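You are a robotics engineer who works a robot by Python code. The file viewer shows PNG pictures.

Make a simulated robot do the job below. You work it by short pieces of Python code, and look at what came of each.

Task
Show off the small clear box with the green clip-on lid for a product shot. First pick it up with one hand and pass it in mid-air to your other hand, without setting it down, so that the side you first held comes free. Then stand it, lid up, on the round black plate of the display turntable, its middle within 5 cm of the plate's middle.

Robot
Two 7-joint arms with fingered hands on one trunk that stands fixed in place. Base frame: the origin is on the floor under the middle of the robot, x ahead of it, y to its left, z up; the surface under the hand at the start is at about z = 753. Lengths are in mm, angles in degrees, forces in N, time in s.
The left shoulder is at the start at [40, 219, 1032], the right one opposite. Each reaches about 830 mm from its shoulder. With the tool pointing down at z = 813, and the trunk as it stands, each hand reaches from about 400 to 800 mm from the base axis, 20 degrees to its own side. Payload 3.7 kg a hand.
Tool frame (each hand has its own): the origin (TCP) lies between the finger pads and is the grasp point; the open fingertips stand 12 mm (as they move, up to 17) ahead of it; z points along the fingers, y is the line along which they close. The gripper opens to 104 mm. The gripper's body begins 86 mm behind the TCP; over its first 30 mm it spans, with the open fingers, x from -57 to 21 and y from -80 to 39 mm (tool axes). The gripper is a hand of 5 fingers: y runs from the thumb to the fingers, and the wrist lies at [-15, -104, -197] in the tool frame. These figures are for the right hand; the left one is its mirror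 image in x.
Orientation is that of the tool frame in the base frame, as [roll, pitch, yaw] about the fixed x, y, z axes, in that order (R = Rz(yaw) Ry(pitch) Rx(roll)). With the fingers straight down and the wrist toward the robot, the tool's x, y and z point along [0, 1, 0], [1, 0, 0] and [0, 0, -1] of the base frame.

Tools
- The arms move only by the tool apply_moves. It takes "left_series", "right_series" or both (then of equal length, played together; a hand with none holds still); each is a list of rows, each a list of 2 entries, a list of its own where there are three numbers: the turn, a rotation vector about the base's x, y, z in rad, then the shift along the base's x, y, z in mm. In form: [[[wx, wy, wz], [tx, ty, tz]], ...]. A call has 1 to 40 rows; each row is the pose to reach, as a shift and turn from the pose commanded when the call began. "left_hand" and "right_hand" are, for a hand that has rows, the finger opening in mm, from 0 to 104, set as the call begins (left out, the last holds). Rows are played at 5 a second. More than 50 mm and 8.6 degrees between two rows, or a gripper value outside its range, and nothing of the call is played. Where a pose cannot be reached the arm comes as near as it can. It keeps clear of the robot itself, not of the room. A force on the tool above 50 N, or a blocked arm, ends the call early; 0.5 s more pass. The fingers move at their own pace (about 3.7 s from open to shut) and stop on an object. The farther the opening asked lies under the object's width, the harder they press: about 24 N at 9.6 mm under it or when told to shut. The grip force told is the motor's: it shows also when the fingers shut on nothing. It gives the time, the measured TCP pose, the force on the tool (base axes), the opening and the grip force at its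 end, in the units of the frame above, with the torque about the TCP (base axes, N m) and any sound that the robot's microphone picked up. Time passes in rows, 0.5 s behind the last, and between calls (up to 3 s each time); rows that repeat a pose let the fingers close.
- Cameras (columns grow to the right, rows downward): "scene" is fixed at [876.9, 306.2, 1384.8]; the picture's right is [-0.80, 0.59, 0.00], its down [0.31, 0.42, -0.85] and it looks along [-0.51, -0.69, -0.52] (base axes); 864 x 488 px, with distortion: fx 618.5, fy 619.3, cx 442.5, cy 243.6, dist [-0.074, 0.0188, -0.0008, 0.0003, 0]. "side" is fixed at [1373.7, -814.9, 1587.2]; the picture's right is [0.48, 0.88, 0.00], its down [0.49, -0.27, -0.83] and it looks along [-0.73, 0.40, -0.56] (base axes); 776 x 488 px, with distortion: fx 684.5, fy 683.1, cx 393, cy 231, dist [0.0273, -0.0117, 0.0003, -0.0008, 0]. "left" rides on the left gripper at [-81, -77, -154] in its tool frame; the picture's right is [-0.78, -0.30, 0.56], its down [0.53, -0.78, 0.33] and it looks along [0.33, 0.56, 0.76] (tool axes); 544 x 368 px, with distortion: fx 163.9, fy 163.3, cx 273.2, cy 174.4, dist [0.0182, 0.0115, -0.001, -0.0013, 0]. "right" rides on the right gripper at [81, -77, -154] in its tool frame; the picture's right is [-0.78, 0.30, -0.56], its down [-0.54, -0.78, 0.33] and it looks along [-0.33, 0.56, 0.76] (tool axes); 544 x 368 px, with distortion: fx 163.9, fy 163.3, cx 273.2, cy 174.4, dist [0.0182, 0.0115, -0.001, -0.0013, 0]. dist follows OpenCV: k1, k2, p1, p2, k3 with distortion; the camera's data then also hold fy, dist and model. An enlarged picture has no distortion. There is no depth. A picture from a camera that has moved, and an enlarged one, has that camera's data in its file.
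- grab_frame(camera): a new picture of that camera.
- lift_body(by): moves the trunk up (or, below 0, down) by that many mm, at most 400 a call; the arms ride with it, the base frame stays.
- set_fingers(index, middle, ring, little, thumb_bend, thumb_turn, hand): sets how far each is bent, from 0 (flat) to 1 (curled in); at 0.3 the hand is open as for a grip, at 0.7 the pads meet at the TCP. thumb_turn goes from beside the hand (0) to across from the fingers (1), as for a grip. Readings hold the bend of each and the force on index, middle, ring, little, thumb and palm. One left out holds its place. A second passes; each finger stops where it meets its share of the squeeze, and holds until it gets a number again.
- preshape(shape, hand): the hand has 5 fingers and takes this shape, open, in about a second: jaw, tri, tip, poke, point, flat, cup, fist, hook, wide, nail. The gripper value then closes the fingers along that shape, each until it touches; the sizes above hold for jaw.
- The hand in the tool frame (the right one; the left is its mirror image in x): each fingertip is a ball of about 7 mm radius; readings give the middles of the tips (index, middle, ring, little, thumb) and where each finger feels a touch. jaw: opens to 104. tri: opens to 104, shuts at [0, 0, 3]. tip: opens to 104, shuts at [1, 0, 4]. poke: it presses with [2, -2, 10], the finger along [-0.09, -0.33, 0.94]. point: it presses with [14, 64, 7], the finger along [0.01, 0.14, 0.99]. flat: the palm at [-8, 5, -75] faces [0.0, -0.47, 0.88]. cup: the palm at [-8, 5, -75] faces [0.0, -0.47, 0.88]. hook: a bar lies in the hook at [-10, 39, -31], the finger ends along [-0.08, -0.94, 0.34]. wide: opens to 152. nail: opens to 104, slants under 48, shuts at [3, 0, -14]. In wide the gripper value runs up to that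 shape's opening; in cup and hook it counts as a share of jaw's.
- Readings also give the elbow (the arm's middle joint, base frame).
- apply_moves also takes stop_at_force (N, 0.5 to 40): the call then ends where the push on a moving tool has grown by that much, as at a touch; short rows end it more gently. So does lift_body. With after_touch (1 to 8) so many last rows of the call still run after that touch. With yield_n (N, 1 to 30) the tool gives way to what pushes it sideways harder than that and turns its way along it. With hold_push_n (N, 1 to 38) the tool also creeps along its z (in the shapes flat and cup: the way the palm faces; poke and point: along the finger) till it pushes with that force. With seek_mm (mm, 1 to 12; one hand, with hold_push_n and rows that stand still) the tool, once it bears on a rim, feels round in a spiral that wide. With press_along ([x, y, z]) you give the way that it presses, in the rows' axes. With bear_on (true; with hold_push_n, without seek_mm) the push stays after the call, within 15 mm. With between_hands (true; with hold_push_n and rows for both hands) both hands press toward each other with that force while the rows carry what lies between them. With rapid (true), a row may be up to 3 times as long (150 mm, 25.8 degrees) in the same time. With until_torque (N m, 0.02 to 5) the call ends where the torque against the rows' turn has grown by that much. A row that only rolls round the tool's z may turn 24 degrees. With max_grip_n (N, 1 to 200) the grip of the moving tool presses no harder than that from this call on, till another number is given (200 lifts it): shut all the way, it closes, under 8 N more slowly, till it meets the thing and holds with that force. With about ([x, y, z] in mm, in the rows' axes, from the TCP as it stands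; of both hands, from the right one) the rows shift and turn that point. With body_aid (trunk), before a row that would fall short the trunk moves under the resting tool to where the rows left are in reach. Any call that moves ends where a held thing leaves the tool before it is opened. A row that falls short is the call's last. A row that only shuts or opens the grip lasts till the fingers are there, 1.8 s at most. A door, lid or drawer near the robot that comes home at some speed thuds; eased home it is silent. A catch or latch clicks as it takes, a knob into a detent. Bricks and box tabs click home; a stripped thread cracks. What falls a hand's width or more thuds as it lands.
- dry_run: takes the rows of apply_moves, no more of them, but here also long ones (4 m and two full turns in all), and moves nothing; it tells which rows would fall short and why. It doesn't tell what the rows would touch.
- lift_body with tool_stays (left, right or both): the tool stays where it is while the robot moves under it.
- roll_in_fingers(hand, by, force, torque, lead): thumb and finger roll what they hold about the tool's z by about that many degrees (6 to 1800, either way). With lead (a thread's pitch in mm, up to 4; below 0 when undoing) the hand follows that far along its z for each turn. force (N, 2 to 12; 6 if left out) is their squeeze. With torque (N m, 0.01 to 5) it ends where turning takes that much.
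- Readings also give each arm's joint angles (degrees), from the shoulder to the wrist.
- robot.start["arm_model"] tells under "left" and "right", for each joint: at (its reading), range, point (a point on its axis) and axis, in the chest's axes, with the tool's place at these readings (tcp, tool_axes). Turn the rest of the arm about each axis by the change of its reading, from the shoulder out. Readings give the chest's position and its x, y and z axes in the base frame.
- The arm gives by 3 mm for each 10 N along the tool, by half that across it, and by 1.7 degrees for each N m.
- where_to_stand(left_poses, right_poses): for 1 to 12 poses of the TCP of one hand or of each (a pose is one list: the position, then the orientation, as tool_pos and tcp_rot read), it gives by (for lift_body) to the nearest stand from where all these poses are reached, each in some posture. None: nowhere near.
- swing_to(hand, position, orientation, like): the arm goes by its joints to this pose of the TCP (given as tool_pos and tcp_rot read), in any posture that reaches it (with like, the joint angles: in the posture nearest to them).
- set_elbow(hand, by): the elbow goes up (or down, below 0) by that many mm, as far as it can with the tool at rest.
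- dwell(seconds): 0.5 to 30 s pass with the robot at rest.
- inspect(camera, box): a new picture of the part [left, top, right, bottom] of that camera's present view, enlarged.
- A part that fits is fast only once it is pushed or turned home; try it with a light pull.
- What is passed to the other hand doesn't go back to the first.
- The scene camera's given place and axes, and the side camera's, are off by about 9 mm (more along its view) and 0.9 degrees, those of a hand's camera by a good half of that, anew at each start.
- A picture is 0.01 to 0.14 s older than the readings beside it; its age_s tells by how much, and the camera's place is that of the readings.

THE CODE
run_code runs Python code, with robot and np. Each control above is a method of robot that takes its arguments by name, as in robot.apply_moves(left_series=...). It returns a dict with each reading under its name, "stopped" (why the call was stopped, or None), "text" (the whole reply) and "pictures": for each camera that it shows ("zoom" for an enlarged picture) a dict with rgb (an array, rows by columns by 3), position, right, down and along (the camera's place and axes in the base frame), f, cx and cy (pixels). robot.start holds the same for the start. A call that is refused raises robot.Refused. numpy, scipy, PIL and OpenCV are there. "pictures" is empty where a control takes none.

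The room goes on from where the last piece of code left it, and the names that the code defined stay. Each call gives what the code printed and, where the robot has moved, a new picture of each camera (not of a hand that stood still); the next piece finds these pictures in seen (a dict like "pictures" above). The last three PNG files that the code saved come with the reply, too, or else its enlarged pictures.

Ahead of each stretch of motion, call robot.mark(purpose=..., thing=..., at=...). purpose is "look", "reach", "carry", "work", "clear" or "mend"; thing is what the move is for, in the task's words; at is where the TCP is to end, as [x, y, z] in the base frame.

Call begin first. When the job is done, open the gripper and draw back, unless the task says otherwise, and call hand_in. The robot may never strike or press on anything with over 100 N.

Request:
begin()

```text
The code runs in /workdir/runs/start0.
time: 0.0
left_tool_pos: [547.6, -14.5, 1041.3]
left_tcp_rot: [-180.0, -0.1, 90.0]
left_ft_force: [0.5, -0.5, 0.2]
left_wrist_torque: [0.02, -0.03, -0.01]
left_gripper_width: 103.3
left_grip_force: 0.1
left_shape: jaw
left_bend: [0.3, 0.3, 0.3, 0.3, 0.3, 0.97]
left_finger forces: [0.0, 0.0, 0.0, 0.0, 0.0, 0.1]
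left_fingertips: [[-5.7, 57.6, 2.6], [10.4, 59.4, 3.3], [28.1, 60.0, 0.2], [42.4, 56.3, -18.1], [0.5, -58.9, 1.4]]
left_joint angles: [114.8, 11.2, -86.0, 77.5, -102.0, 88.9, -113.9]
left_elbow: [329.3, 262.2, 1163.3]
right_tool_pos: [385.4, -470.1, 1079.2]
right_tcp_rot: [-179.9, -0.1, 90.0]
right_ft_force: [0.4, -0.6, 0.0]
right_wrist_torque: [-0.01, -0.04, 0.02]
right_gripper_width: 103.8
right_grip_force: 0.0
right_shape: jaw
right_bend: [0.3, 0.3, 0.3, 0.3, 0.3, 0.97]
right_finger forces: [0.0, 0.0, 0.0, 0.0, 0.1, 0.0]
right_fingertips: [[6.1, 58.0, 3.3], [-11.3, 58.5, 4.6], [-27.9, 58.9, -0.3], [-43.3, 56.5, -18.8], [0.0, -59.2, 0.9]]
right_joint angles: [73.9, 72.7, -14.1, 97.2, 78.1, -115.0, 12.2]
right_elbow: [144.8, -520.6, 1023.8]
trunk travel left (down, up): [-269.0, 203.0]
chest position: [2.1, -1.9, 1030.7]
chest axes: [[1.0, 0.0002, -0.0014], [-0.0002, 1.0, 0.0021], [0.0014, -0.0021, 1.0]]
at 0 s; pictures: scene, right, left, side
```

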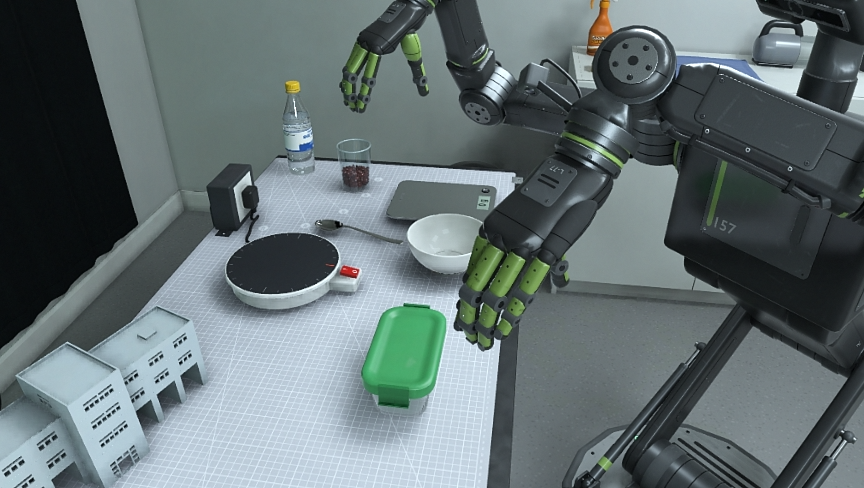

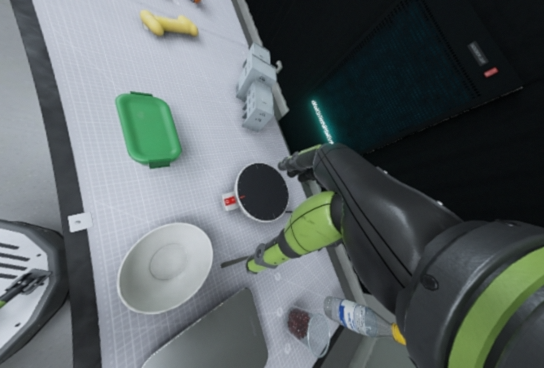

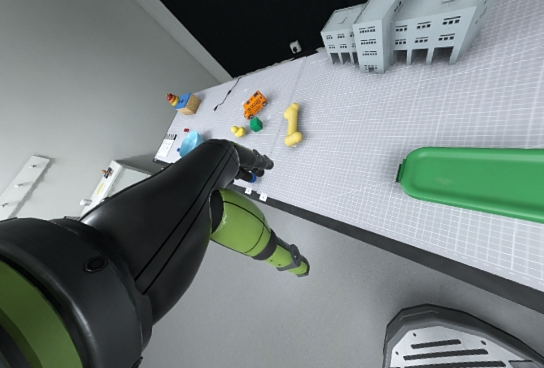

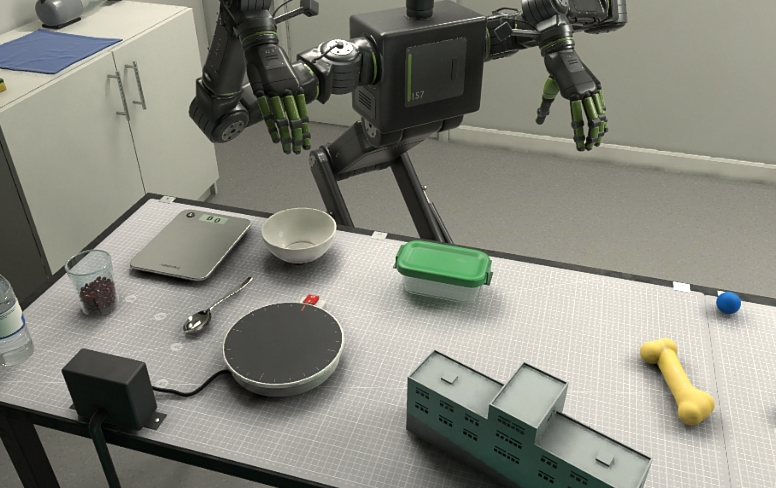

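```python
import json
print(robot.start.keys())
print(robot.start['arm_model'])
for k,v in robot.start['pictures'].items():
    print(k,{a:b for a,b in v.items() if a!='rgb'})
from PIL import Image
z1=robot.inspect(camera='scene',box=[335,290,475,430])
z2=robot.inspect(camera='side',box=[380,220,510,320])
z3=robot.inspect(camera='right',box=[100,80,200,180])
for z in (z1,z2,z3):
    print({a:b for a,b in z['pictures']['zoom'].items() if a!='rgb'}, z['pictures']['zoom']['rgb'].shape)
```

```text
dict_keys(['stopped', 'text', 'time', 'left_tool_pos', 'left_tcp_rot', 'left_ft_force', 'left_wrist_torque', 'left_gripper_width', 'left_grip_force', 'left_shape', 'left_bend', 'left_finger forces', 'left_fingertips', 'left_joint angles', 'left_elbow', 'right_tool_pos', 'right_tcp_rot', 'right_ft_force', 'right_wrist_torque', 'right_gripper_width', 'right_grip_force', 'right_shape', 'right_bend', 'right_finger forces', 'right_fingertips', 'right_joint angles', 'right_elbow', 'trunk travel left (down, up)', 'chest position', 'chest axes', 'pictures', 'arm_model'])
{'left': {'at': [114.79, 11.21, -86.0, 77.52, -102.03, 88.91, -113.95], 'range': [[-66.0, 170.0], [-23.0, 147.0], [-147.0, 147.0], [2.0, 144.0], [-164.0, 164.0], [-115.0, 115.0], [-172.0, 172.0]], 'point': [[38.6, 152.8, 0.3], [38.6, 221.3, 0.2], [123.3, 239.9, 39.4], [323.9, 263.7, 133.8], [372.0, 186.2, 163.0], [438.8, 4.4, 209.3], [472.0, 4.3, 165.4]], 'axis': [[0.0, -1.0, 0.0021], [-0.4205, 0.0019, 0.9073], [-0.89, -0.1952, -0.412], [0.4317, -0.0704, -0.8992], [-0.3355, 0.9129, -0.2325], [0.7289, 0.4079, 0.5498], [-0.603, 0.0023, 0.7977]], 'slides': [False, False, False, False, False, False, False], 'tcp': [543.6, -11.2, 12.3], 'tool_axes': [[-0.0003, 1.0, -0.0032], [1.0, 0.0003, 0.0015], [0.0015, -0.0032, -1.0]]}, 'right':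 {'at': [73.89, 72.68, -14.14, 97.25, 78.09, -114.98, 12.19], 'range': [[-66.0, 170.0], [-23.0, 147.0], [-147.0, 147.0], [2.0, 144.0], [-164.0, 164.0], [-115.0, 115.0], [-172.0, 172.0]], 'point': [[38.6, -148.4, 1.0], [38.6, -217.0, 1.1], [65.8, -307.8, -6.5], [139.2, -518.3, -7.0], [188.5, -518.9, 75.2], [278.5, -480.2, 248.5], [311.6, -480.3, 204.6]], 'axis': [[0.0, -1.0, 0.0021], [-0.2762, -0.002, -0.9611], [0.2862, -0.9548, -0.0802], [-0.8223, -0.2877, 0.491], [0.4519, 0.1944, 0.8706], [0.1687, -0.977, 0.1306], [0.6031, -0.0024, -0.7976]], 'slides': [False, False, False, False, False, False, False], 'tcp': [383.2, -465.8, 51.4], 'tool_axes': [[-0.0003, 1.0, -0.0033], [1.0, 0.0003, 0.0017], [0.0017, -0.0033, -1.0]]}}
scene {'position': array([ 876.9,  306.2, 1384.8]), 'right': array([-0.8038,  0.5949,  0.    ]), 'down': array([ 0.3111,  0.4203, -0.8524]), 'along': array([-0.5071, -0.6852, -0.5229]), 'f': 618.5, 'cx': 442.5, 'cy': 243.6, 'fy': 619.3, 'dist': array([-0.074 ,  0.0188, -0.0008,  0.0003,  0.    ]), 'model': 'radial', 'age_s': 0.082}
right {'position': array([ 309.2, -388.1, 1232.2]), 'right': array([ 0.2961, -0.7766,  0.5561]), 'down': array([-0.7768, -0.5346, -0.3329]), 'along': array([ 0.5558, -0.3334, -0.7615]), 'f': 163.9, 'cx': 273.2, 'cy': 174.4, 'fy': 163.3, 'dist': array([ 0.0182,  0.0115, -0.001 , -0.0013,  0.    ]), 'model': 'radial', 'age_s': 0.084}
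left {'position': array([ 469.7,  -98. , 1194.7]), 'right': array([-0.297 , -0.7757, -0.5568]), 'down': array([-0.7776,  0.535 , -0.3305]), 'along': array([ 0.5542,  0.3348, -0.762 ]), 'f': 163.9, 'cx': 273.2, 'cy': 174.4, 'fy': 163.3, 'dist': array([ 0.0182,  0.0115, -0.001 , -0.0013,  0.    ]), 'model': 'radial', 'age_s': 0.08}
side {'position': array([1373.7, -814.9, 1587.2]), 'right': array([0.484 , 0.8751, 0.    ]), 'down': array([ 0.4891, -0.2706, -0.8292]), 'along': array([-0.7256,  0.4013, -0.559 ]), 'f': 684.5, 'cx': 393.0, 'cy': 231.0, 'fy': 683.1, 'dist': array([ 0.0273, -0.0117,  0.0003, -0.0008,  0.    ]), 'model': 'radial', 'age_s': 0.09}
{'position': array([ 876.9,  306.2, 1384.8]), 'right': array([-0.8038,  0.5949,  0.    ]), 'down': array([ 0.3111,  0.4203, -0.8524]), 'along': array([-0.5071, -0.6852, -0.5229]), 'f': 2125.1, 'cx': 562.2, 'cy': -159.5, 'age_s': 0.082} (486, 864, 3)
{'position': array([1373.7, -814.9, 1587.2]), 'right': array([0.484 , 0.8751, 0.    ]), 'down': array([ 0.4891, -0.2706, -0.8292]), 'along': array([-0.7256,  0.4013, -0.559 ]), 'f': 3331.4, 'cx': 135.1, 'cy': 53.5, 'age_s': 0.09} (487, 776, 3)
{'position': array([ 309.2, -388.1, 1232.2]), 'right': array([ 0.2961, -0.7766,  0.5561]), 'down': array([-0.7768, -0.5346, -0.3329]), 'along': array([ 0.5558, -0.3334, -0.7615]), 'f': 615.1, 'cx': 721.0, 'cy': 350.1, 'age_s': 0.084} (371, 544, 3)
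at 0 s; pictures: 002_zoom.png, 003_zoom.png, 004_zoom.png
```

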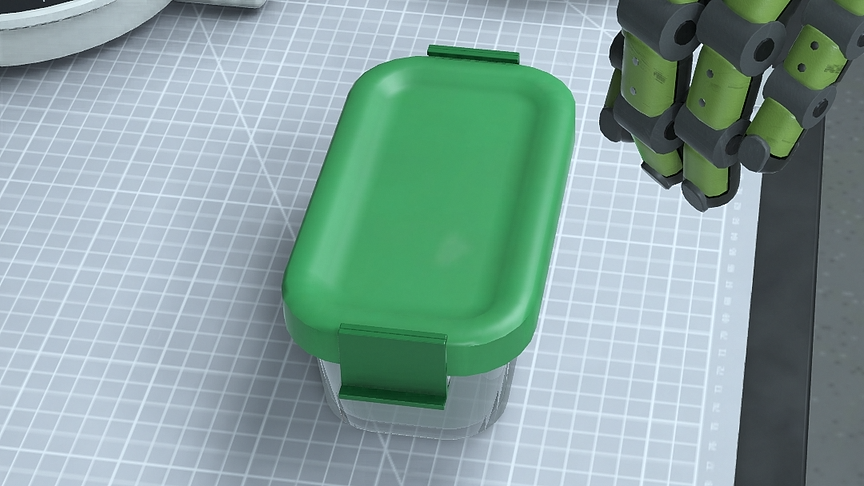

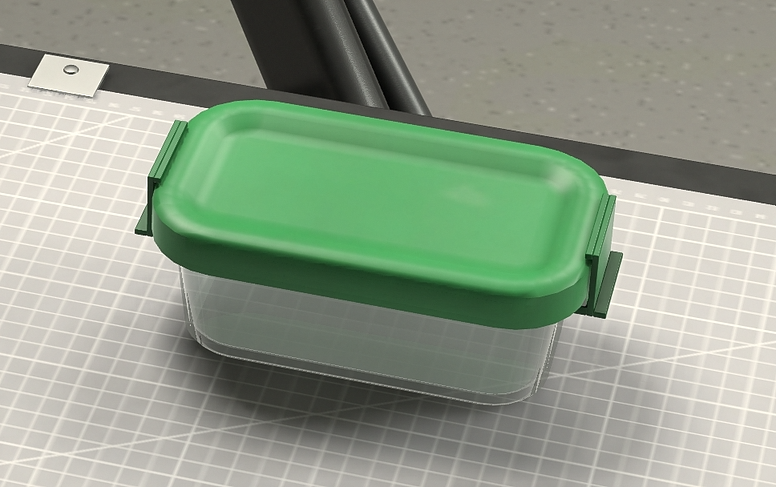

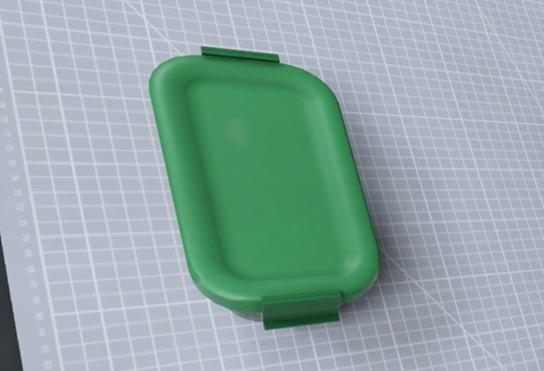

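```python
import cv2
from scipy.spatial.transform import Rotation as Rot
def ray(p,uv):
    if 'dist' in p:
        K=np.array([[p['f'],0,p['cx']],[0,p['fy'],p['cy']],[0,0,1]])
        x,y=cv2.undistortPoints(np.array([[uv]],float),K,np.array(p['dist']))[0,0]
    else:
        x=(uv[0]-p['cx'])/p['f']; y=(uv[1]-p['cy'])/p['f']
    d=np.array(p['along'])+x*np.array(p['right'])+y*np.array(p['down'])
    return np.array(p['position'],float), d/np.linalg.norm(d)
def tri(obs):
    A=np.zeros((3,3));b=np.zeros(3);rs=[ray(p,uv) for p,uv in obs]
    for o,d in rs:
        M=np.eye(3)-np.outer(d,d);A+=M;b+=M@o
    X=np.linalg.solve(A,b)
    return X,[float(np.linalg.norm(np.cross(X-o,d))) for o,d in rs]
def onz(p,uv,z):
    o,d=ray(p,uv);return o+d*(z-o[2])/d[2]
def proj(p,X):
    X=np.atleast_2d(X)-p['position']
    c=np.stack([X@p['right'],X@p['down'],X@p['along']],1)
    if 'dist' in p:
        K=np.array([[p['f'],0,p['cx']],[0,p['fy'],p['cy']],[0,0,1]])
        return cv2.projectPoints(c,np.zeros(3),np.zeros(3),K,np.array(p['dist']))[0][:,0]
    return np.stack([p['cx']+p['f']*c[:,0]/c[:,2],p['cy']+p['f']*c[:,1]/c[:,2]],1)
np.set_printoptions(precision=1,suppress=True)
S,D,Rr=[z['pictures']['zoom'] for z in (z1,z2,z3)]
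pts={'+y+x':[(S,(340,328)),(D,(599,255)),(Rr,(279,55))],
'+y-x':[(S,(447,339)),(D,(616,196)),(Rr,(202,46))],
'-y+x':[(S,(428,45)),(D,(148,178)),(Rr,(341,294))],
'-y-x':[(S,(519,53)),(D,(176,121)),(Rr,(262,301))]}
for k,o in pts.items():
    print(k,tri(o),tri(o[:2]),tri([o[0],o[2]]),tri(o[1:]))
t1=robot.inspect(camera='scene',box=[215,215,375,320])['pictures']['zoom']
t2=robot.inspect(camera='side',box=[205,285,365,405])['pictures']['zoom']
t3=robot.inspect(camera='left',box=[384,130,544,240])['pictures']['zoom']
```

```text
+y+x (array([ 600.8, -193.4,  832.5]), [5.653374391342931, 5.327143442593279, 4.951445223382981]) (array([ 605.3, -192.3,  837.7]), [3.61220944562151, 3.6122094456216316]) (array([ 601.8, -195.6,  827.5]), [3.7178083282506313, 3.7178083282507544]) (array([ 596.7, -192.1,  832.9]), [3.7801183603337214, 3.780118360333695])
+y-x (array([ 573.1, -165.8,  832.5]), [5.19119560451671, 4.90158509492668, 4.522251891911292]) (array([ 577.6, -164.9,  837.4]), [3.265811536809234, 3.2658115368090517]) (array([ 573.7, -167.8,  828. ]), [3.4709939641581697, 3.4709939641579663]) (array([ 569.5, -164.5,  832.7]), [3.516700765629249, 3.5167007656292086])
-y+x (array([ 479.6, -315.7,  833.4]), [7.871004697996461, 5.176164371885174, 5.2741936032159416]) (array([ 485.6, -315.3,  838.1]), [4.996545191010392, 4.996545191010618]) (array([ 480.8, -317.9,  827.5]), [5.380550573395375, 5.380550573395426]) (array([ 474.1, -313.9,  834.7]), [2.0544152623939884, 2.054415262393873])
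-y-x (array([ 451.9, -287.9,  833.7]), [7.464665561525869, 4.966055945202763, 4.880801614005685]) (array([ 457.8, -287.5,  838.1]), [4.821438904309517, 4.821438904309642]) (array([ 452.7, -289.7,  828.2]), [5.087819223336039, 5.087819223335927]) (array([ 447. , -286.3,  835.2]), [2.1065398285124983, 2.1065398285123647])
at 0 s; pictures: 005_zoom.png, 006_zoom.png, 007_zoom.png
```

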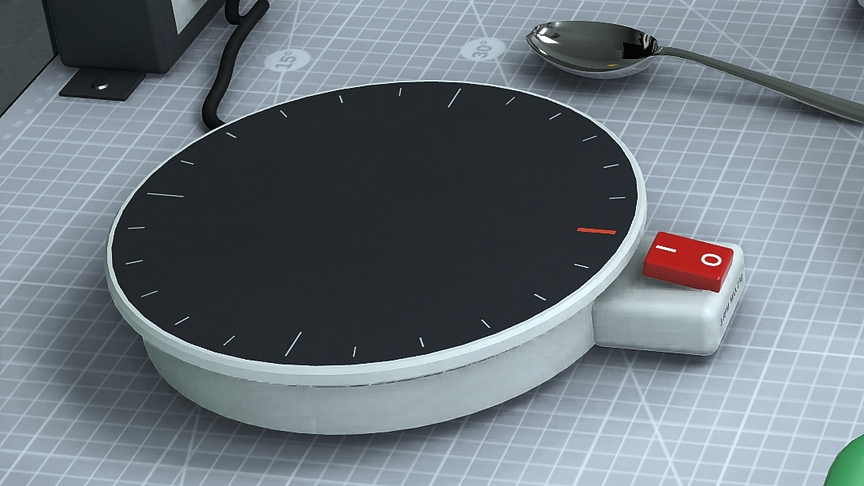

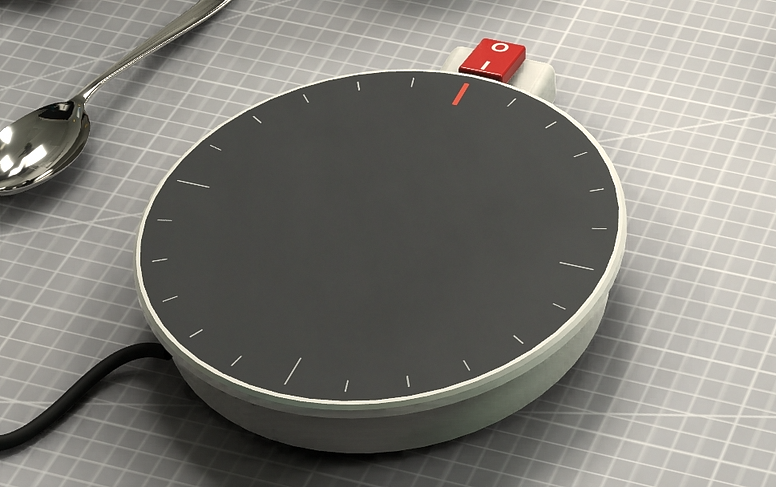

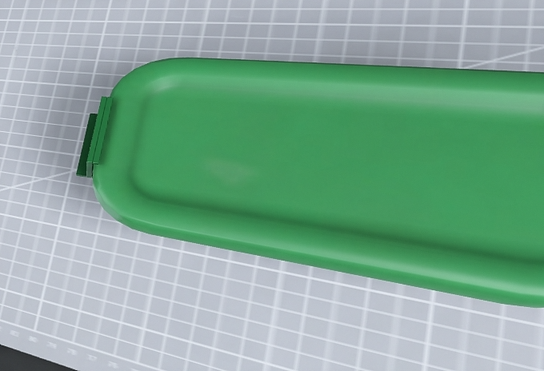

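```python
f1=robot.inspect(camera='scene',box=[435,245,595,355])['pictures']['zoom']
f2=robot.inspect(camera='side',box=[520,80,630,160])['pictures']['zoom']
f3=robot.inspect(camera='scene',box=[325,45,445,120])['pictures']['zoom']
f4=robot.inspect(camera='side',box=[230,85,340,160])['pictures']['zoom']
def Rm(rpy): return Rot.from_euler('xyz',rpy,degrees=True).as_matrix()
def tips(r,h): return np.array(r[h+'_tool_pos'])+np.array(r[h+'_fingertips'])@Rm(r[h+'_tcp_rot']).T
st=robot.start
def draw(p,X,rad=7,col=(255,0,0),im=None):
    im=p['rgb'].copy() if im is None else im
    for x,uv in zip(np.atleast_2d(X),proj(p,X)):
        r=rad*p['f']/((x-p['position'])@p['along'])
        cv2.circle(im,(int(round(uv[0])),int(round(uv[1]))),max(1,int(r)),col,1,cv2.LINE_AA)
    return im
a=np.vstack([draw(f1,tips(st,'left')),draw(f3,tips(st,'right'))]);Image.fromarray(a).save('a.png')
a=np.vstack([draw(f2,tips(st,'left')),draw(f4,tips(st,'right'))]);Image.fromarray(a).save('b.png')
t4=robot.inspect(camera='right',box=[210,155,310,228])['pictures']['zoom']
Image.fromarray(t4['rgb']).resize((1088,742)).save('c.png')
print(t4['rgb'].shape,f1['rgb'].shape,f2['rgb'].shape)
```

```text
(371, 544, 3) (486, 864, 3) (487, 776, 3)
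at 0 s; pictures: a.png, b.png, c.png
```

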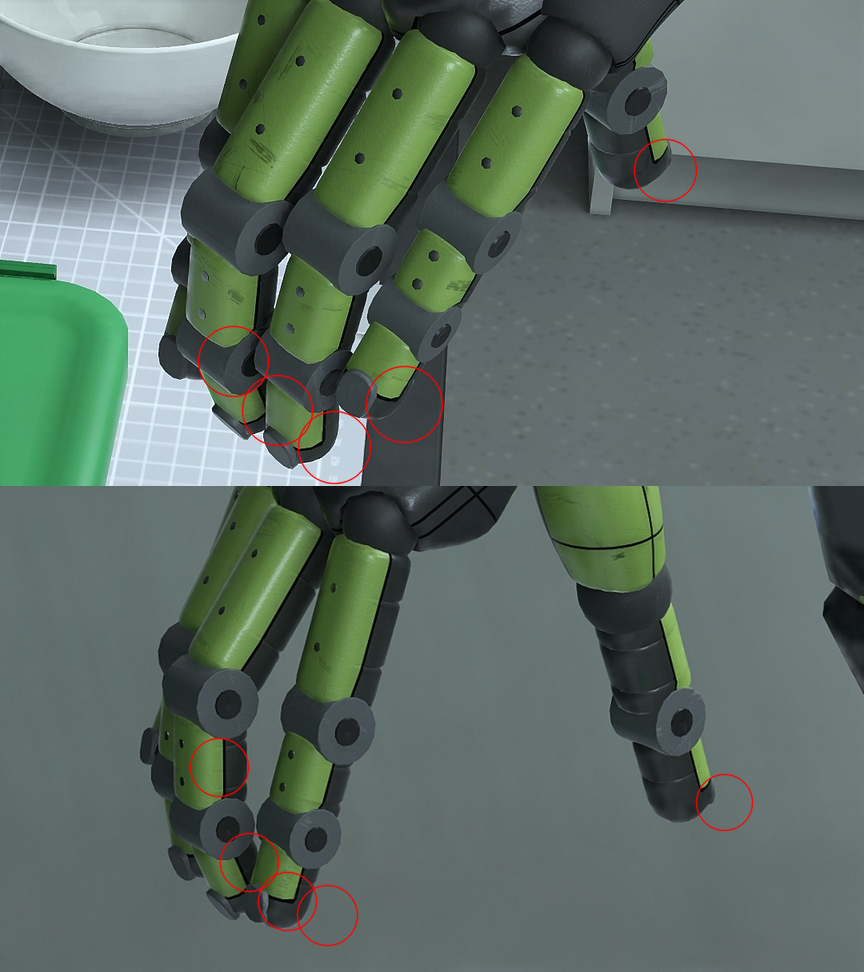

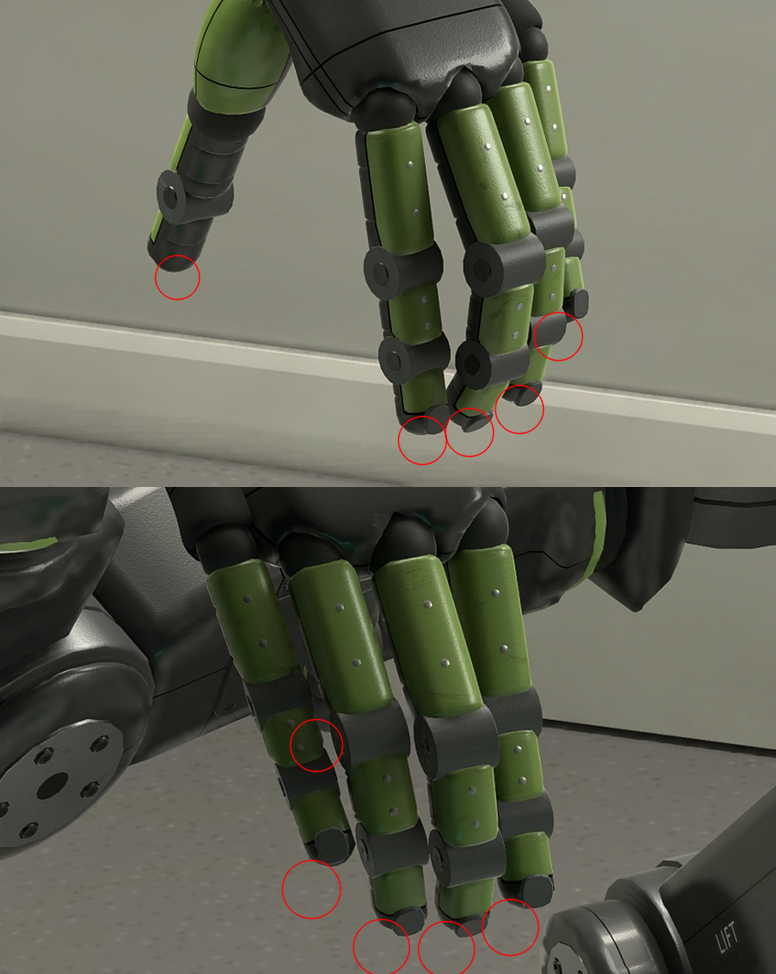

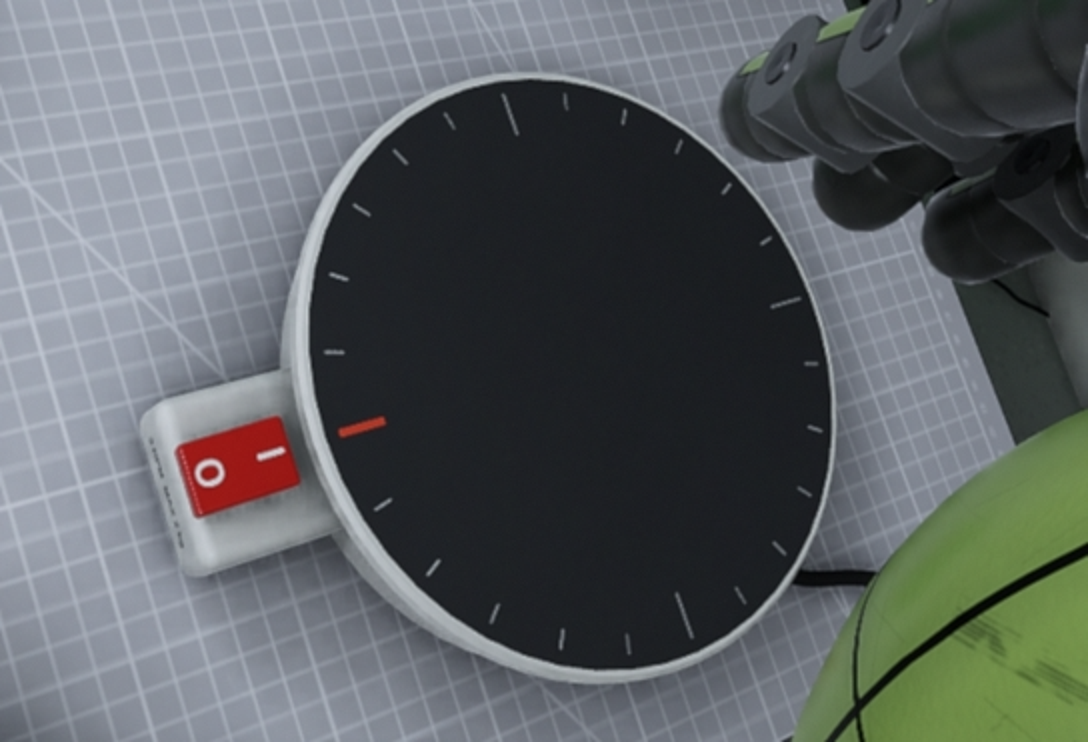

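```python
from scipy.optimize import least_squares
cams=['scene','side','right','left']
def corr(p,c):
    q=dict(p);R=Rot.from_rotvec(c[3:]).as_matrix()
    q['position']=np.array(p['position'])+c[:3]
    for k in('right','down','along'): q[k]=R@np.array(p[k])
    return q
TL,TR=tips(st,'left'),tips(st,'right')
known=[(0,f1,(303,428),TL[2]),(0,f1,(372,385),TL[3]),(0,f1,(635,158),TL[4]),(0,f3,(287,412),TR[0]),(0,f3,(682,307),TR[4]),
(1,f2,(422,411),TL[0]),(1,f2,(469,405),TL[1]),(1,f2,(520,381),TL[2]),(1,f2,(174,248),TL[4]),
(1,f4,(524,394),TR[0]),(1,f4,(462,421),TR[1]),(1,f4,(398,420),TR[2]),(1,f4,(326,353),TR[3])]
h=lambda u,v:(u/2-.25,v/2-.25)
feat=[[(0,S,(340,329)),(1,D,(599,255)),(2,Rr,(279,55)),(3,t3,(102,96))],
[(0,S,(447,340)),(1,D,(616,196)),(2,Rr,(202,46)),(3,t3,(87,162))],
[(0,S,(428,45)),(1,D,(148,178)),(2,Rr,(341,296))],
[(0,S,(519,53)),(1,D,(176,121)),(2,Rr,(262,302))],
[(0,t1,(615,232)),(1,t2,(465,84)),(2,t4,h(339,433))],
[(0,t1,(285,356)),(1,t2,(593,269)),(2,t4,h(503,94))],
[(0,t1,(147,193)),(1,t2,(285,384)),(2,t4,h(801,299))],
[(0,t1,(461,89)),(1,t2,(177,181)),(2,t4,h(692,638))]]
X0=np.array([tri([(p,uv) for _,p,uv in f])[0] for f in feat])
def res(x):
    C=x[:24].reshape(4,6);X=x[24:].reshape(-1,3);r=[]
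    for i in range(4):
        s=1 if i<2 else .55
        r+=list(C[i,:3]/(7*s))+list(C[i,3:]/np.radians(.6*s))
    def e(i,p,uv,P,sig):
        q=corr(p,C[i]);d=(P-q['position'])@q['along']
        return list((proj(q,P)[0]-uv)*d/q['f']/sig)
    for i,p,uv,P in known: r+=e(i,p,uv,P,1.5)
    for f,P in zip(feat,X):
        for i,p,uv in f: r+=e(i,p,uv,P,.6)
    r+=list((X[:4,2]-X[:4,2].mean())/.3)+list((X[4:8,2]-X[4:8,2].mean())/.3)
    return np.array(r)
sol=least_squares(res,np.r_[np.zeros(24),X0.ravel()],x_scale='jac')
C=sol.x[:24].reshape(4,6);X=sol.x[24:].reshape(-1,3)
print(C[:,:3],np.degrees(C[:,3:]),X,sol.cost,sol.fun,sep='\n')
cov=np.linalg.inv(sol.jac.T@sol.jac);print(np.sqrt(np.diag(cov))[24:].reshape(-1,3))
bc=X[:4].mean(0);ax=(X[0]+X[1]-X[2]-X[3])/2;print(bc,np.linalg.norm(ax),np.degrees(np.arctan2(ax[1],ax[0])),X[4:].mean(0))
```

```text
[[ 3.9  3.9  1.4]
 [ 6.1 -9.  -3.9]
 [ 0.7 -1.9  0.9]
 [ 4.4  6.8 -0.9]]
[[ 0.3  0.2 -0.6]
 [ 0.2 -0.2  0. ]
 [ 0.1  0.   0.3]
 [ 0.3 -0.2  0.1]]
[[ 600.5 -191.2  824.6]
 [ 572.4 -163.2  824.5]
 [ 477.3 -314.9  824.4]
 [ 449.5 -286.5  824.5]
 [ 493.4 -508.1  795.1]
 [ 624.  -507.7  795.1]
 [ 624.1 -637.9  795.2]
 [ 493.4 -637.9  795.2]]
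12.869340447886074
[ 0.6  0.6  0.2  0.5  0.3 -1.   0.9 -1.3 -0.6  0.3 -0.4  0.   0.2 -0.5
  0.2  0.3  0.1  0.9  1.2  1.8 -0.2  1.  -0.6  0.3  0.3 -0.1  0.3 -0.
 -0.5 -0.5 -0.   0.8  0.  -0.2  0.3 -0.1  0.3 -0.4  0.1 -0.1  1.3  0.1
 -0.2  0.7 -0.5 -0.3 -0.5 -0.5 -0.1  0.9 -0.4  0.4 -0.6  0.4 -0.3 -0.3
  0.1  0.3 -0.6  0.6 -0.7 -0.6 -0.5  0.4 -0.3 -0.3  0.9 -0.6 -0.   0.1
  0.6 -0.7  0.2 -0.2  0.4  0.   0.3  0.2  0.1 -0.2  0.6 -0.2  0.5  0.2
  0.1 -0.5  0.5  0.2  0.1  0.2  0.   0.3 -0.3  0.2 -0.3 -0.  -0.3  0.2
 -0.1 -0.2 -0.3  0.1  0.3  0.1 -0.3 -0.  -0.2 -0.1  0.3  0. ]
[[1.  0.8 1. ]
 [1.  0.8 1. ]
 [1.1 0.8 1. ]
 [1.2 0.8 1. ]
 [1.3 1.  1.3]
 [1.3 1.  1.4]
 [1.5 1.1 1.4]
 [1.5 1.2 1.4]]
[ 524.9 -239.   824.5] 174.35535494777338 45.09009514799799 [ 558.7 -572.9  795.2]
at 0 s; pictures: none, as the robot has not moved
```

```python
Sc,Dc,Rc,Lc=corr(S,C[0]),corr(D,C[1]),corr(Rr,C[2]),corr(t3,C[3])
Rb0=Rot.from_euler('z',45.1,degrees=True).as_matrix(); pb0=np.array([524.9,-239,753.])
def rr(L,W,r,z,n=8):
    P=[]
    for k,(sx,sy) in enumerate([(1,1),(-1,1),(-1,-1),(1,-1)]):
        for a in np.linspace(k*90,k*90+90,n):
            P.append([sx*(L/2-r)+r*np.cos(np.radians(a)),sy*(W/2-r)+r*np.sin(np.radians(a)),z])
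    return np.array(P)
def ov(p,loops,Rb=Rb0,pb=pb0,s=1.5):
    im=cv2.resize(p['rgb'],None,fx=s,fy=s,interpolation=cv2.INTER_CUBIC)
    for l,col in zip(loops,[(255,0,0),(255,255,0),(0,0,255),(255,0,255),(0,255,255)]):
        uv=(proj(p,l@Rb.T+pb)+.5)*s-.5
        cv2.polylines(im,[np.round(uv*16).astype(np.int32)],True,col,1,cv2.LINE_AA,4)
    return im
loops=[rr(170,96,24,67),rr(170,96,24,54),rr(146,74,18,0)]
Image.fromarray(ov(Sc,loops)).save('a.png');Image.fromarray(ov(Dc,loops)).save('b.png');Image.fromarray(np.vstack([ov(Rc,loops),ov(Lc,loops)])).save('c.png')
```

```text
at 0 s; pictures: a.png, b.png, c.png
```

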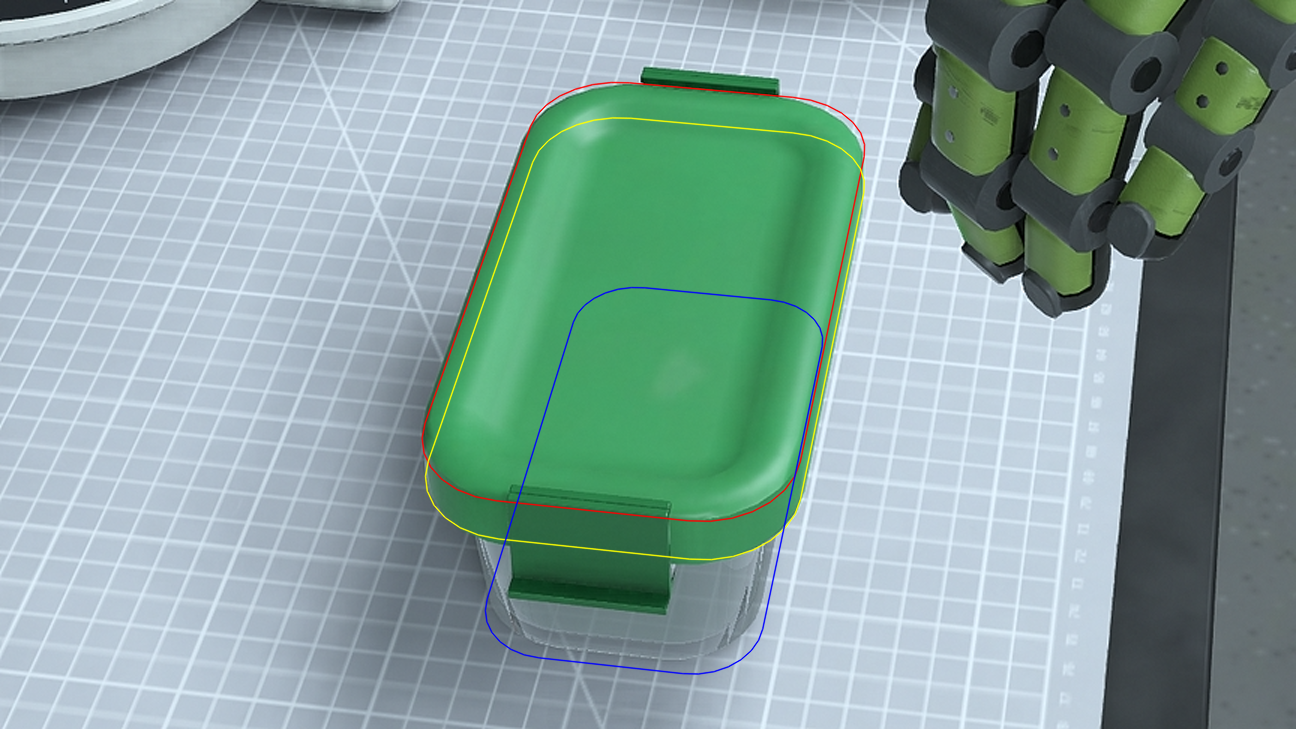

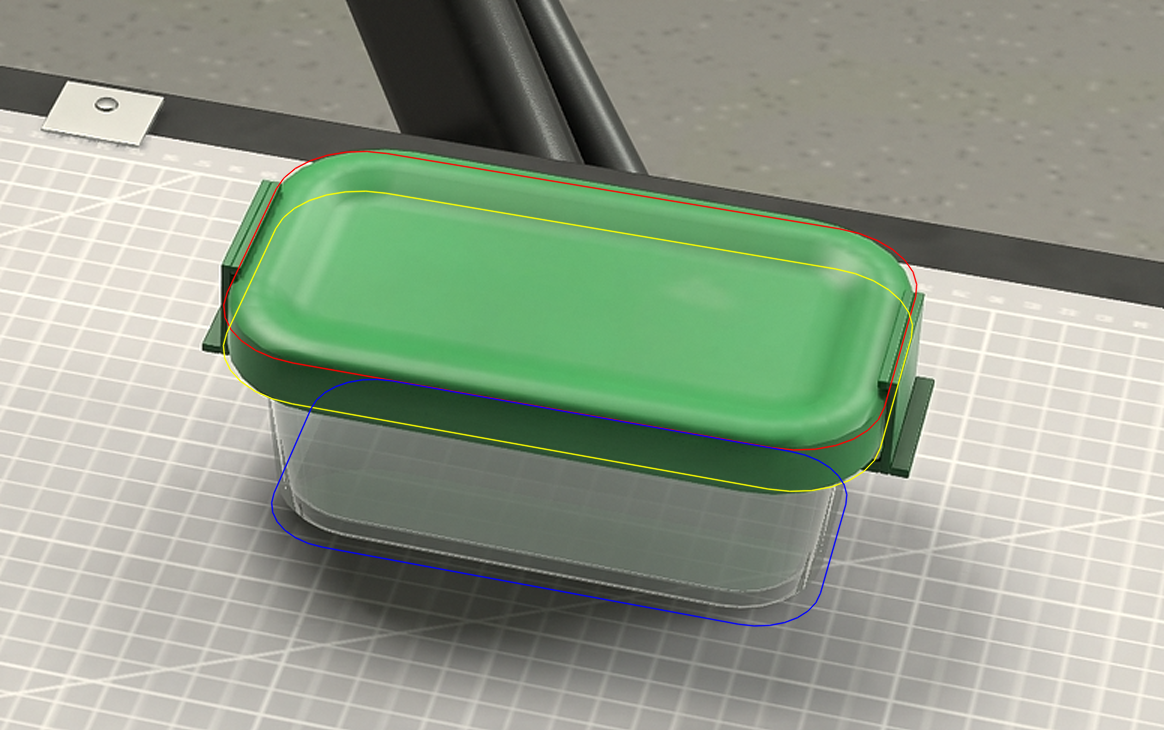

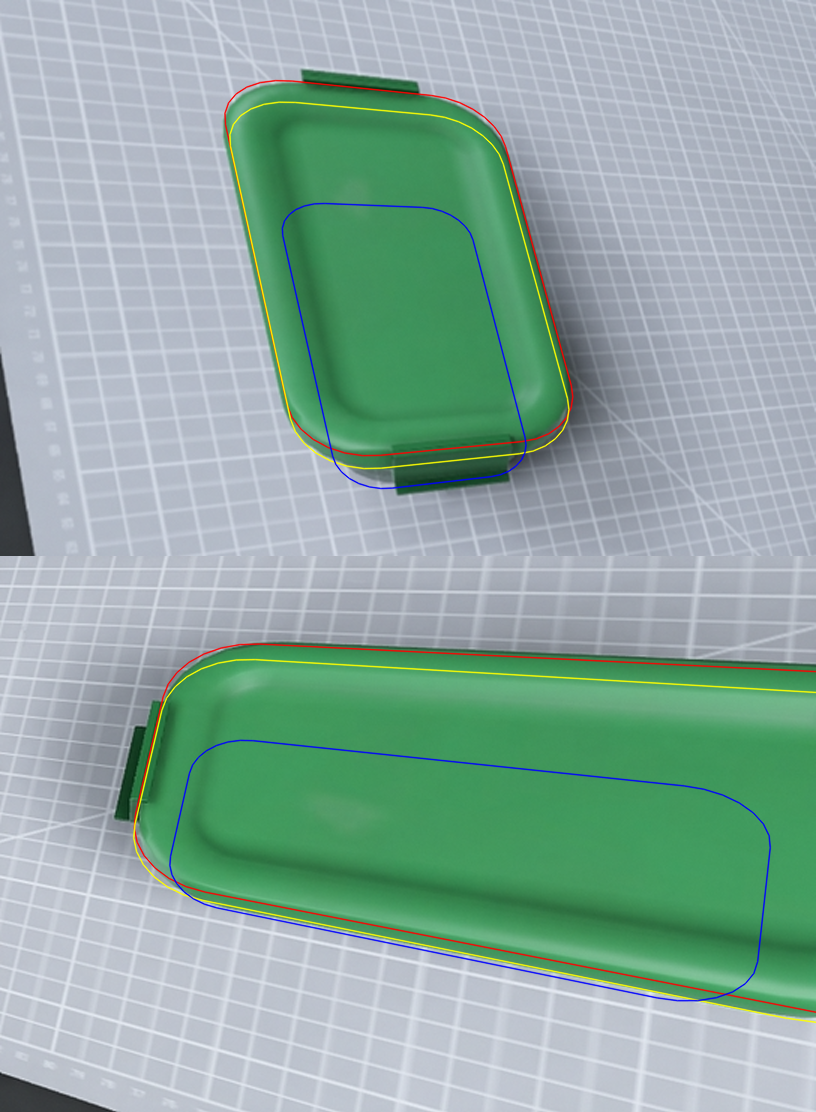

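```python
AM=st['arm_model'];CH=np.array(st['chest position']);CA=np.array(st['chest axes']).T
def fk(hd,q,full=False):
    m=AM[hd];R=np.eye(3);t=np.zeros(3);P=[]
    for i in range(7):
        a=np.array(m['axis'][i]);p=np.array(m['point'][i])
        P.append(CH+CA@(R@p+t))
        Ri=Rot.from_rotvec(a/np.linalg.norm(a)*np.radians(q[i]-m['at'][i])).as_matrix()
        t=R@(p-Ri@p)+t;R=R@Ri
    pos=CH+CA@(R@np.array(m['tcp'])+t);RR=CA@R@np.array(m['tool_axes']).T
    return (pos,RR,np.array(P)) if full else (pos,RR)
def ik(hd,pos,R,q0,w=.02):
    rg=np.array(AM[hd]['range'])
    def f(q):
        p,r=fk(hd,q)
        return np.r_[p-pos,np.degrees(Rot.from_matrix(r@R.T).as_rotvec())*3,w*(q-q0)]
    s=least_squares(f,np.clip(q0,rg[:,0]+.1,rg[:,1]-.1),bounds=(rg[:,0],rg[:,1]))
    return s.x,np.linalg.norm(s.fun[:6])
# grasp in the box frame (x long axis toward left hand, z up)
def grasp(hd,s,z,t):
    sg=1 if hd=='left' else -1;t=np.radians(t)
    zz=np.array([-sg*np.sin(t),0,-np.cos(t)]);yy=np.array([0,-1.,0])
    return np.array([sg*s,0,z]),np.stack([np.cross(yy,zz),yy,zz],1)
Rz=lambda a:Rot.from_euler('z',a,degrees=True).as_matrix()
def W(pb,Rb,g): return pb+Rb@g[0],Rb@g[1]
qL0=np.array(st['left_joint angles']);qR0=np.array(st['right_joint angles'])
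for t in(0,15,25,30,35):
    p,R=W(pb0,Rb0,grasp('left',33,57,t));q,e=ik('left',p,R,qL0);print('pick',t,p,q,round(e,2),fk('left',q,1)[2][3])
for pb,yaw in(((520,-150,860),70),((500,-100,880),80),((500,-50,880),85),((520,-200,860),60)):
  for t in(25,35):
    for hd,q0 in(('left',qL0),('right',qR0)):
        p,R=W(np.array(pb,float),Rz(yaw),grasp(hd,33,57,t));q,e=ik(hd,p,R,q0);print(pb,yaw,hd,t,q,round(e,2),fk(hd,q,1)[2][3])
pt=np.array([558.7,-572.9,795.2])
for yaw in(45,60,75,90):
    p,R=W(pt,Rz(yaw),grasp('right',33,57,30));q,e=ik('right',p,R,qR0);print('place',yaw,q,round(e,2),fk('right',q,1)[2][3])
# finger joints: right hand from scene, left hand (mirrored) from side
def toolray(p,uv,hd):
    o,d=ray(p,uv);R=Rm(st[hd+'_tcp_rot']);o=R.T@(o-st[hd+'_tool_pos']);d=R.T@d
    if hd=='left': o=o*[-1,1,1];d=d*[-1,1,1]
    return o,d
def tri2(rs):
    A=sum(np.eye(3)-np.outer(d,d) for o,d in rs);b=sum((np.eye(3)-np.outer(d,d))@o for o,d in rs);X=np.linalg.solve(A,b)
    return X,round(np.linalg.norm(np.cross(X-rs[0][0],rs[0][1])),1)
f3c,f2c=corr(f3,C[0]),corr(f2,C[1])
for n,a,b in(('th tip',(682,307),(174,248)),('th ip',(660,228),(195,193)),('th mcp',(624,105),(226,117)),('ix tip',(287,412),(422,411)),('ix dip',(302,345),(414,356)),('ix pip',(328,236),(404,268)),('ix mcp',(378,45),(386,112))):
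    print(n,tri2([toolray(f3c,a,'right'),toolray(f2c,b,'left')]))
robot.inspect(camera='scene',box=[470,20,690,200]);robot.inspect(camera='side',box=[200,0,360,110]);robot.inspect(camera='side',box=[480,0,640,110]);
```

```text
pick 0 [ 548.2 -215.6  810. ] [  88.   -13.5  -92.    51.8 -105.8   53.3 -154.3] 0.02 [ 344.4  126.2 1019.8]
pick 15 [ 548.2 -215.6  810. ] [  82.3  -10.8  -82.3   47.3  -96.6   52.3 -164.1] 0.03 [346.3 140.8 992.8]
pick 25 [ 548.2 -215.6  810. ] [  78.5  -10.5  -75.1   42.6  -90.4   53.3 -171.5] 0.03 [343.9 142.7 974.7]
pick 30 [ 548.2 -215.6  810. ] [  76.2   -9.7  -71.3   42.6  -90.    53.6 -172. ] 3.76 [342.8 147.3 963.7]
pick 35 [ 548.2 -215.6  810. ] [  73.8   -9.1  -67.4   42.9  -90.    54.1 -172. ] 7.98 [340.9 151.3 952.2]
(520, -150, 860) 70 left 25 [  92.4   13.7  -82.5   84.5 -106.    57.9 -116.6] 0.01 [ 353.2  275.3 1046.9]
(520, -150, 860) 70 right 25 [  51.2   37.5  -25.8  119.6   43.9 -101.5   70.8] 0.02 [ 252.3 -405.   884.4]
(520, -150, 860) 70 left 35 [  87.5   17.3  -79.3   85.8 -103.5   51.6 -117.2] 0.01 [ 349.3  294.8 1021.4]
(520, -150, 860) 70 right 35 [ 42.6  37.6 -17.2 121.8  45.3 -93.9  71.3] 0.02 [ 227.3 -407.8  856.7]
(500, -100, 880) 80 left 25 [  95.5   22.8  -82.3   99.8 -111.6   64.9  -99.5] 0.01 [ 339.1  324.4 1062.5]
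(500, -100, 880) 80 right 25 [  56.3   33.3  -28.6  119.4   49.1 -102.4   68.1] 0.01 [ 275.3 -385.2  896.1]
(500, -100, 880) 80 left 35 [  90.1   27.2  -79.2  102.2 -112.4   57.5  -97.6] 0.01 [ 331.7  347.2 1035.5]
(500, -100, 880) 80 right 35 [ 48.7  34.6 -21.4 121.3  51.3 -94.6  69. ] 0.02 [ 252.3 -392.9  870.2]
(500, -50, 880) 85 left 25 [  95.8   30.9  -82.4  106.6 -112.5   66.8  -95.7] 0.01 [ 321.4  365.3 1062.5]
(500, -50, 880) 85 right 25 [  59.    26.9  -33.   116.4   47.3 -101.7   67.3] 0.01 [ 295.9 -352.8  897.4]
(500, -50, 880) 85 left 35 [  90.4   35.5  -79.3  108.9 -113.7   58.7  -93.7] 0.01 [ 310.2  387.8 1036.7]
(500, -50, 880) 85 right 35 [ 52.   28.5 -26.7 118.5  49.5 -94.2  68.3] 0.02 [ 274.8 -362.3  871.3]
(520, -200, 860) 60 left 25 [  90.7    3.6  -79.5   69.7  -98.4   56.8 -134.5] 0.01 [ 358.5  219.9 1039. ]
(520, -200, 860) 60 right 25 [  48.3   41.8  -22.   121.9   41.4 -104.6   75.6] 0.02 [ 233.5 -424.5  884.5]
(520, -200, 860) 60 left 35 [  85.7    6.2  -75.2   70.   -94.3   53.  -136.8] 0.01 [ 357.6  234.4 1012.6]
(520, -200, 860) 60 right 35 [ 38.5  40.4 -11.7 124.8  41.5 -97.3  75.6] 0.02 [ 208.1 -421.5  852.6]
place 45 [ 29.   58.6   8.9  73.4  54.8 -70.4  34.7] 0.02 [ 136.9 -491.2  898.9]
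place 60 [ 42.   61.9  -4.2  56.8  72.4 -69.4  11.2] 0.01 [ 156.5 -497.9  932.7]
place 75 [ 67.   56.2 -14.9  27.8  74.6 -77.7 -18.3] 0.06 [ 214.7 -479.5  978.4]
place 90 [ 82.5  51.7 -19.7   7.6  71.1 -80.  -39.5] 22.41 [ 243.3 -463.6 1023.5]
th tip (array([  4.3, -56.2,  -0.7]), np.float64(0.2))
th ip (array([  5.2, -49.3, -21.8]), np.float64(0.2))
th mcp (array([ 11.7, -34.3, -54.3]), np.float64(0.9))
ix tip (array([ 7.8, 58.9,  1.5]), np.float64(0.2))
ix dip (array([ 10.8,  55.4, -14.7]), np.float64(0.1))
ix pip (array([ 12.7,  47.8, -39.2]), np.float64(0.2))
ix mcp (array([ 13.5,  32.3, -79.9]), np.float64(0.5))
at 0 s; pictures: 013_zoom.png, 014_zoom.png, 015_zoom.png
```

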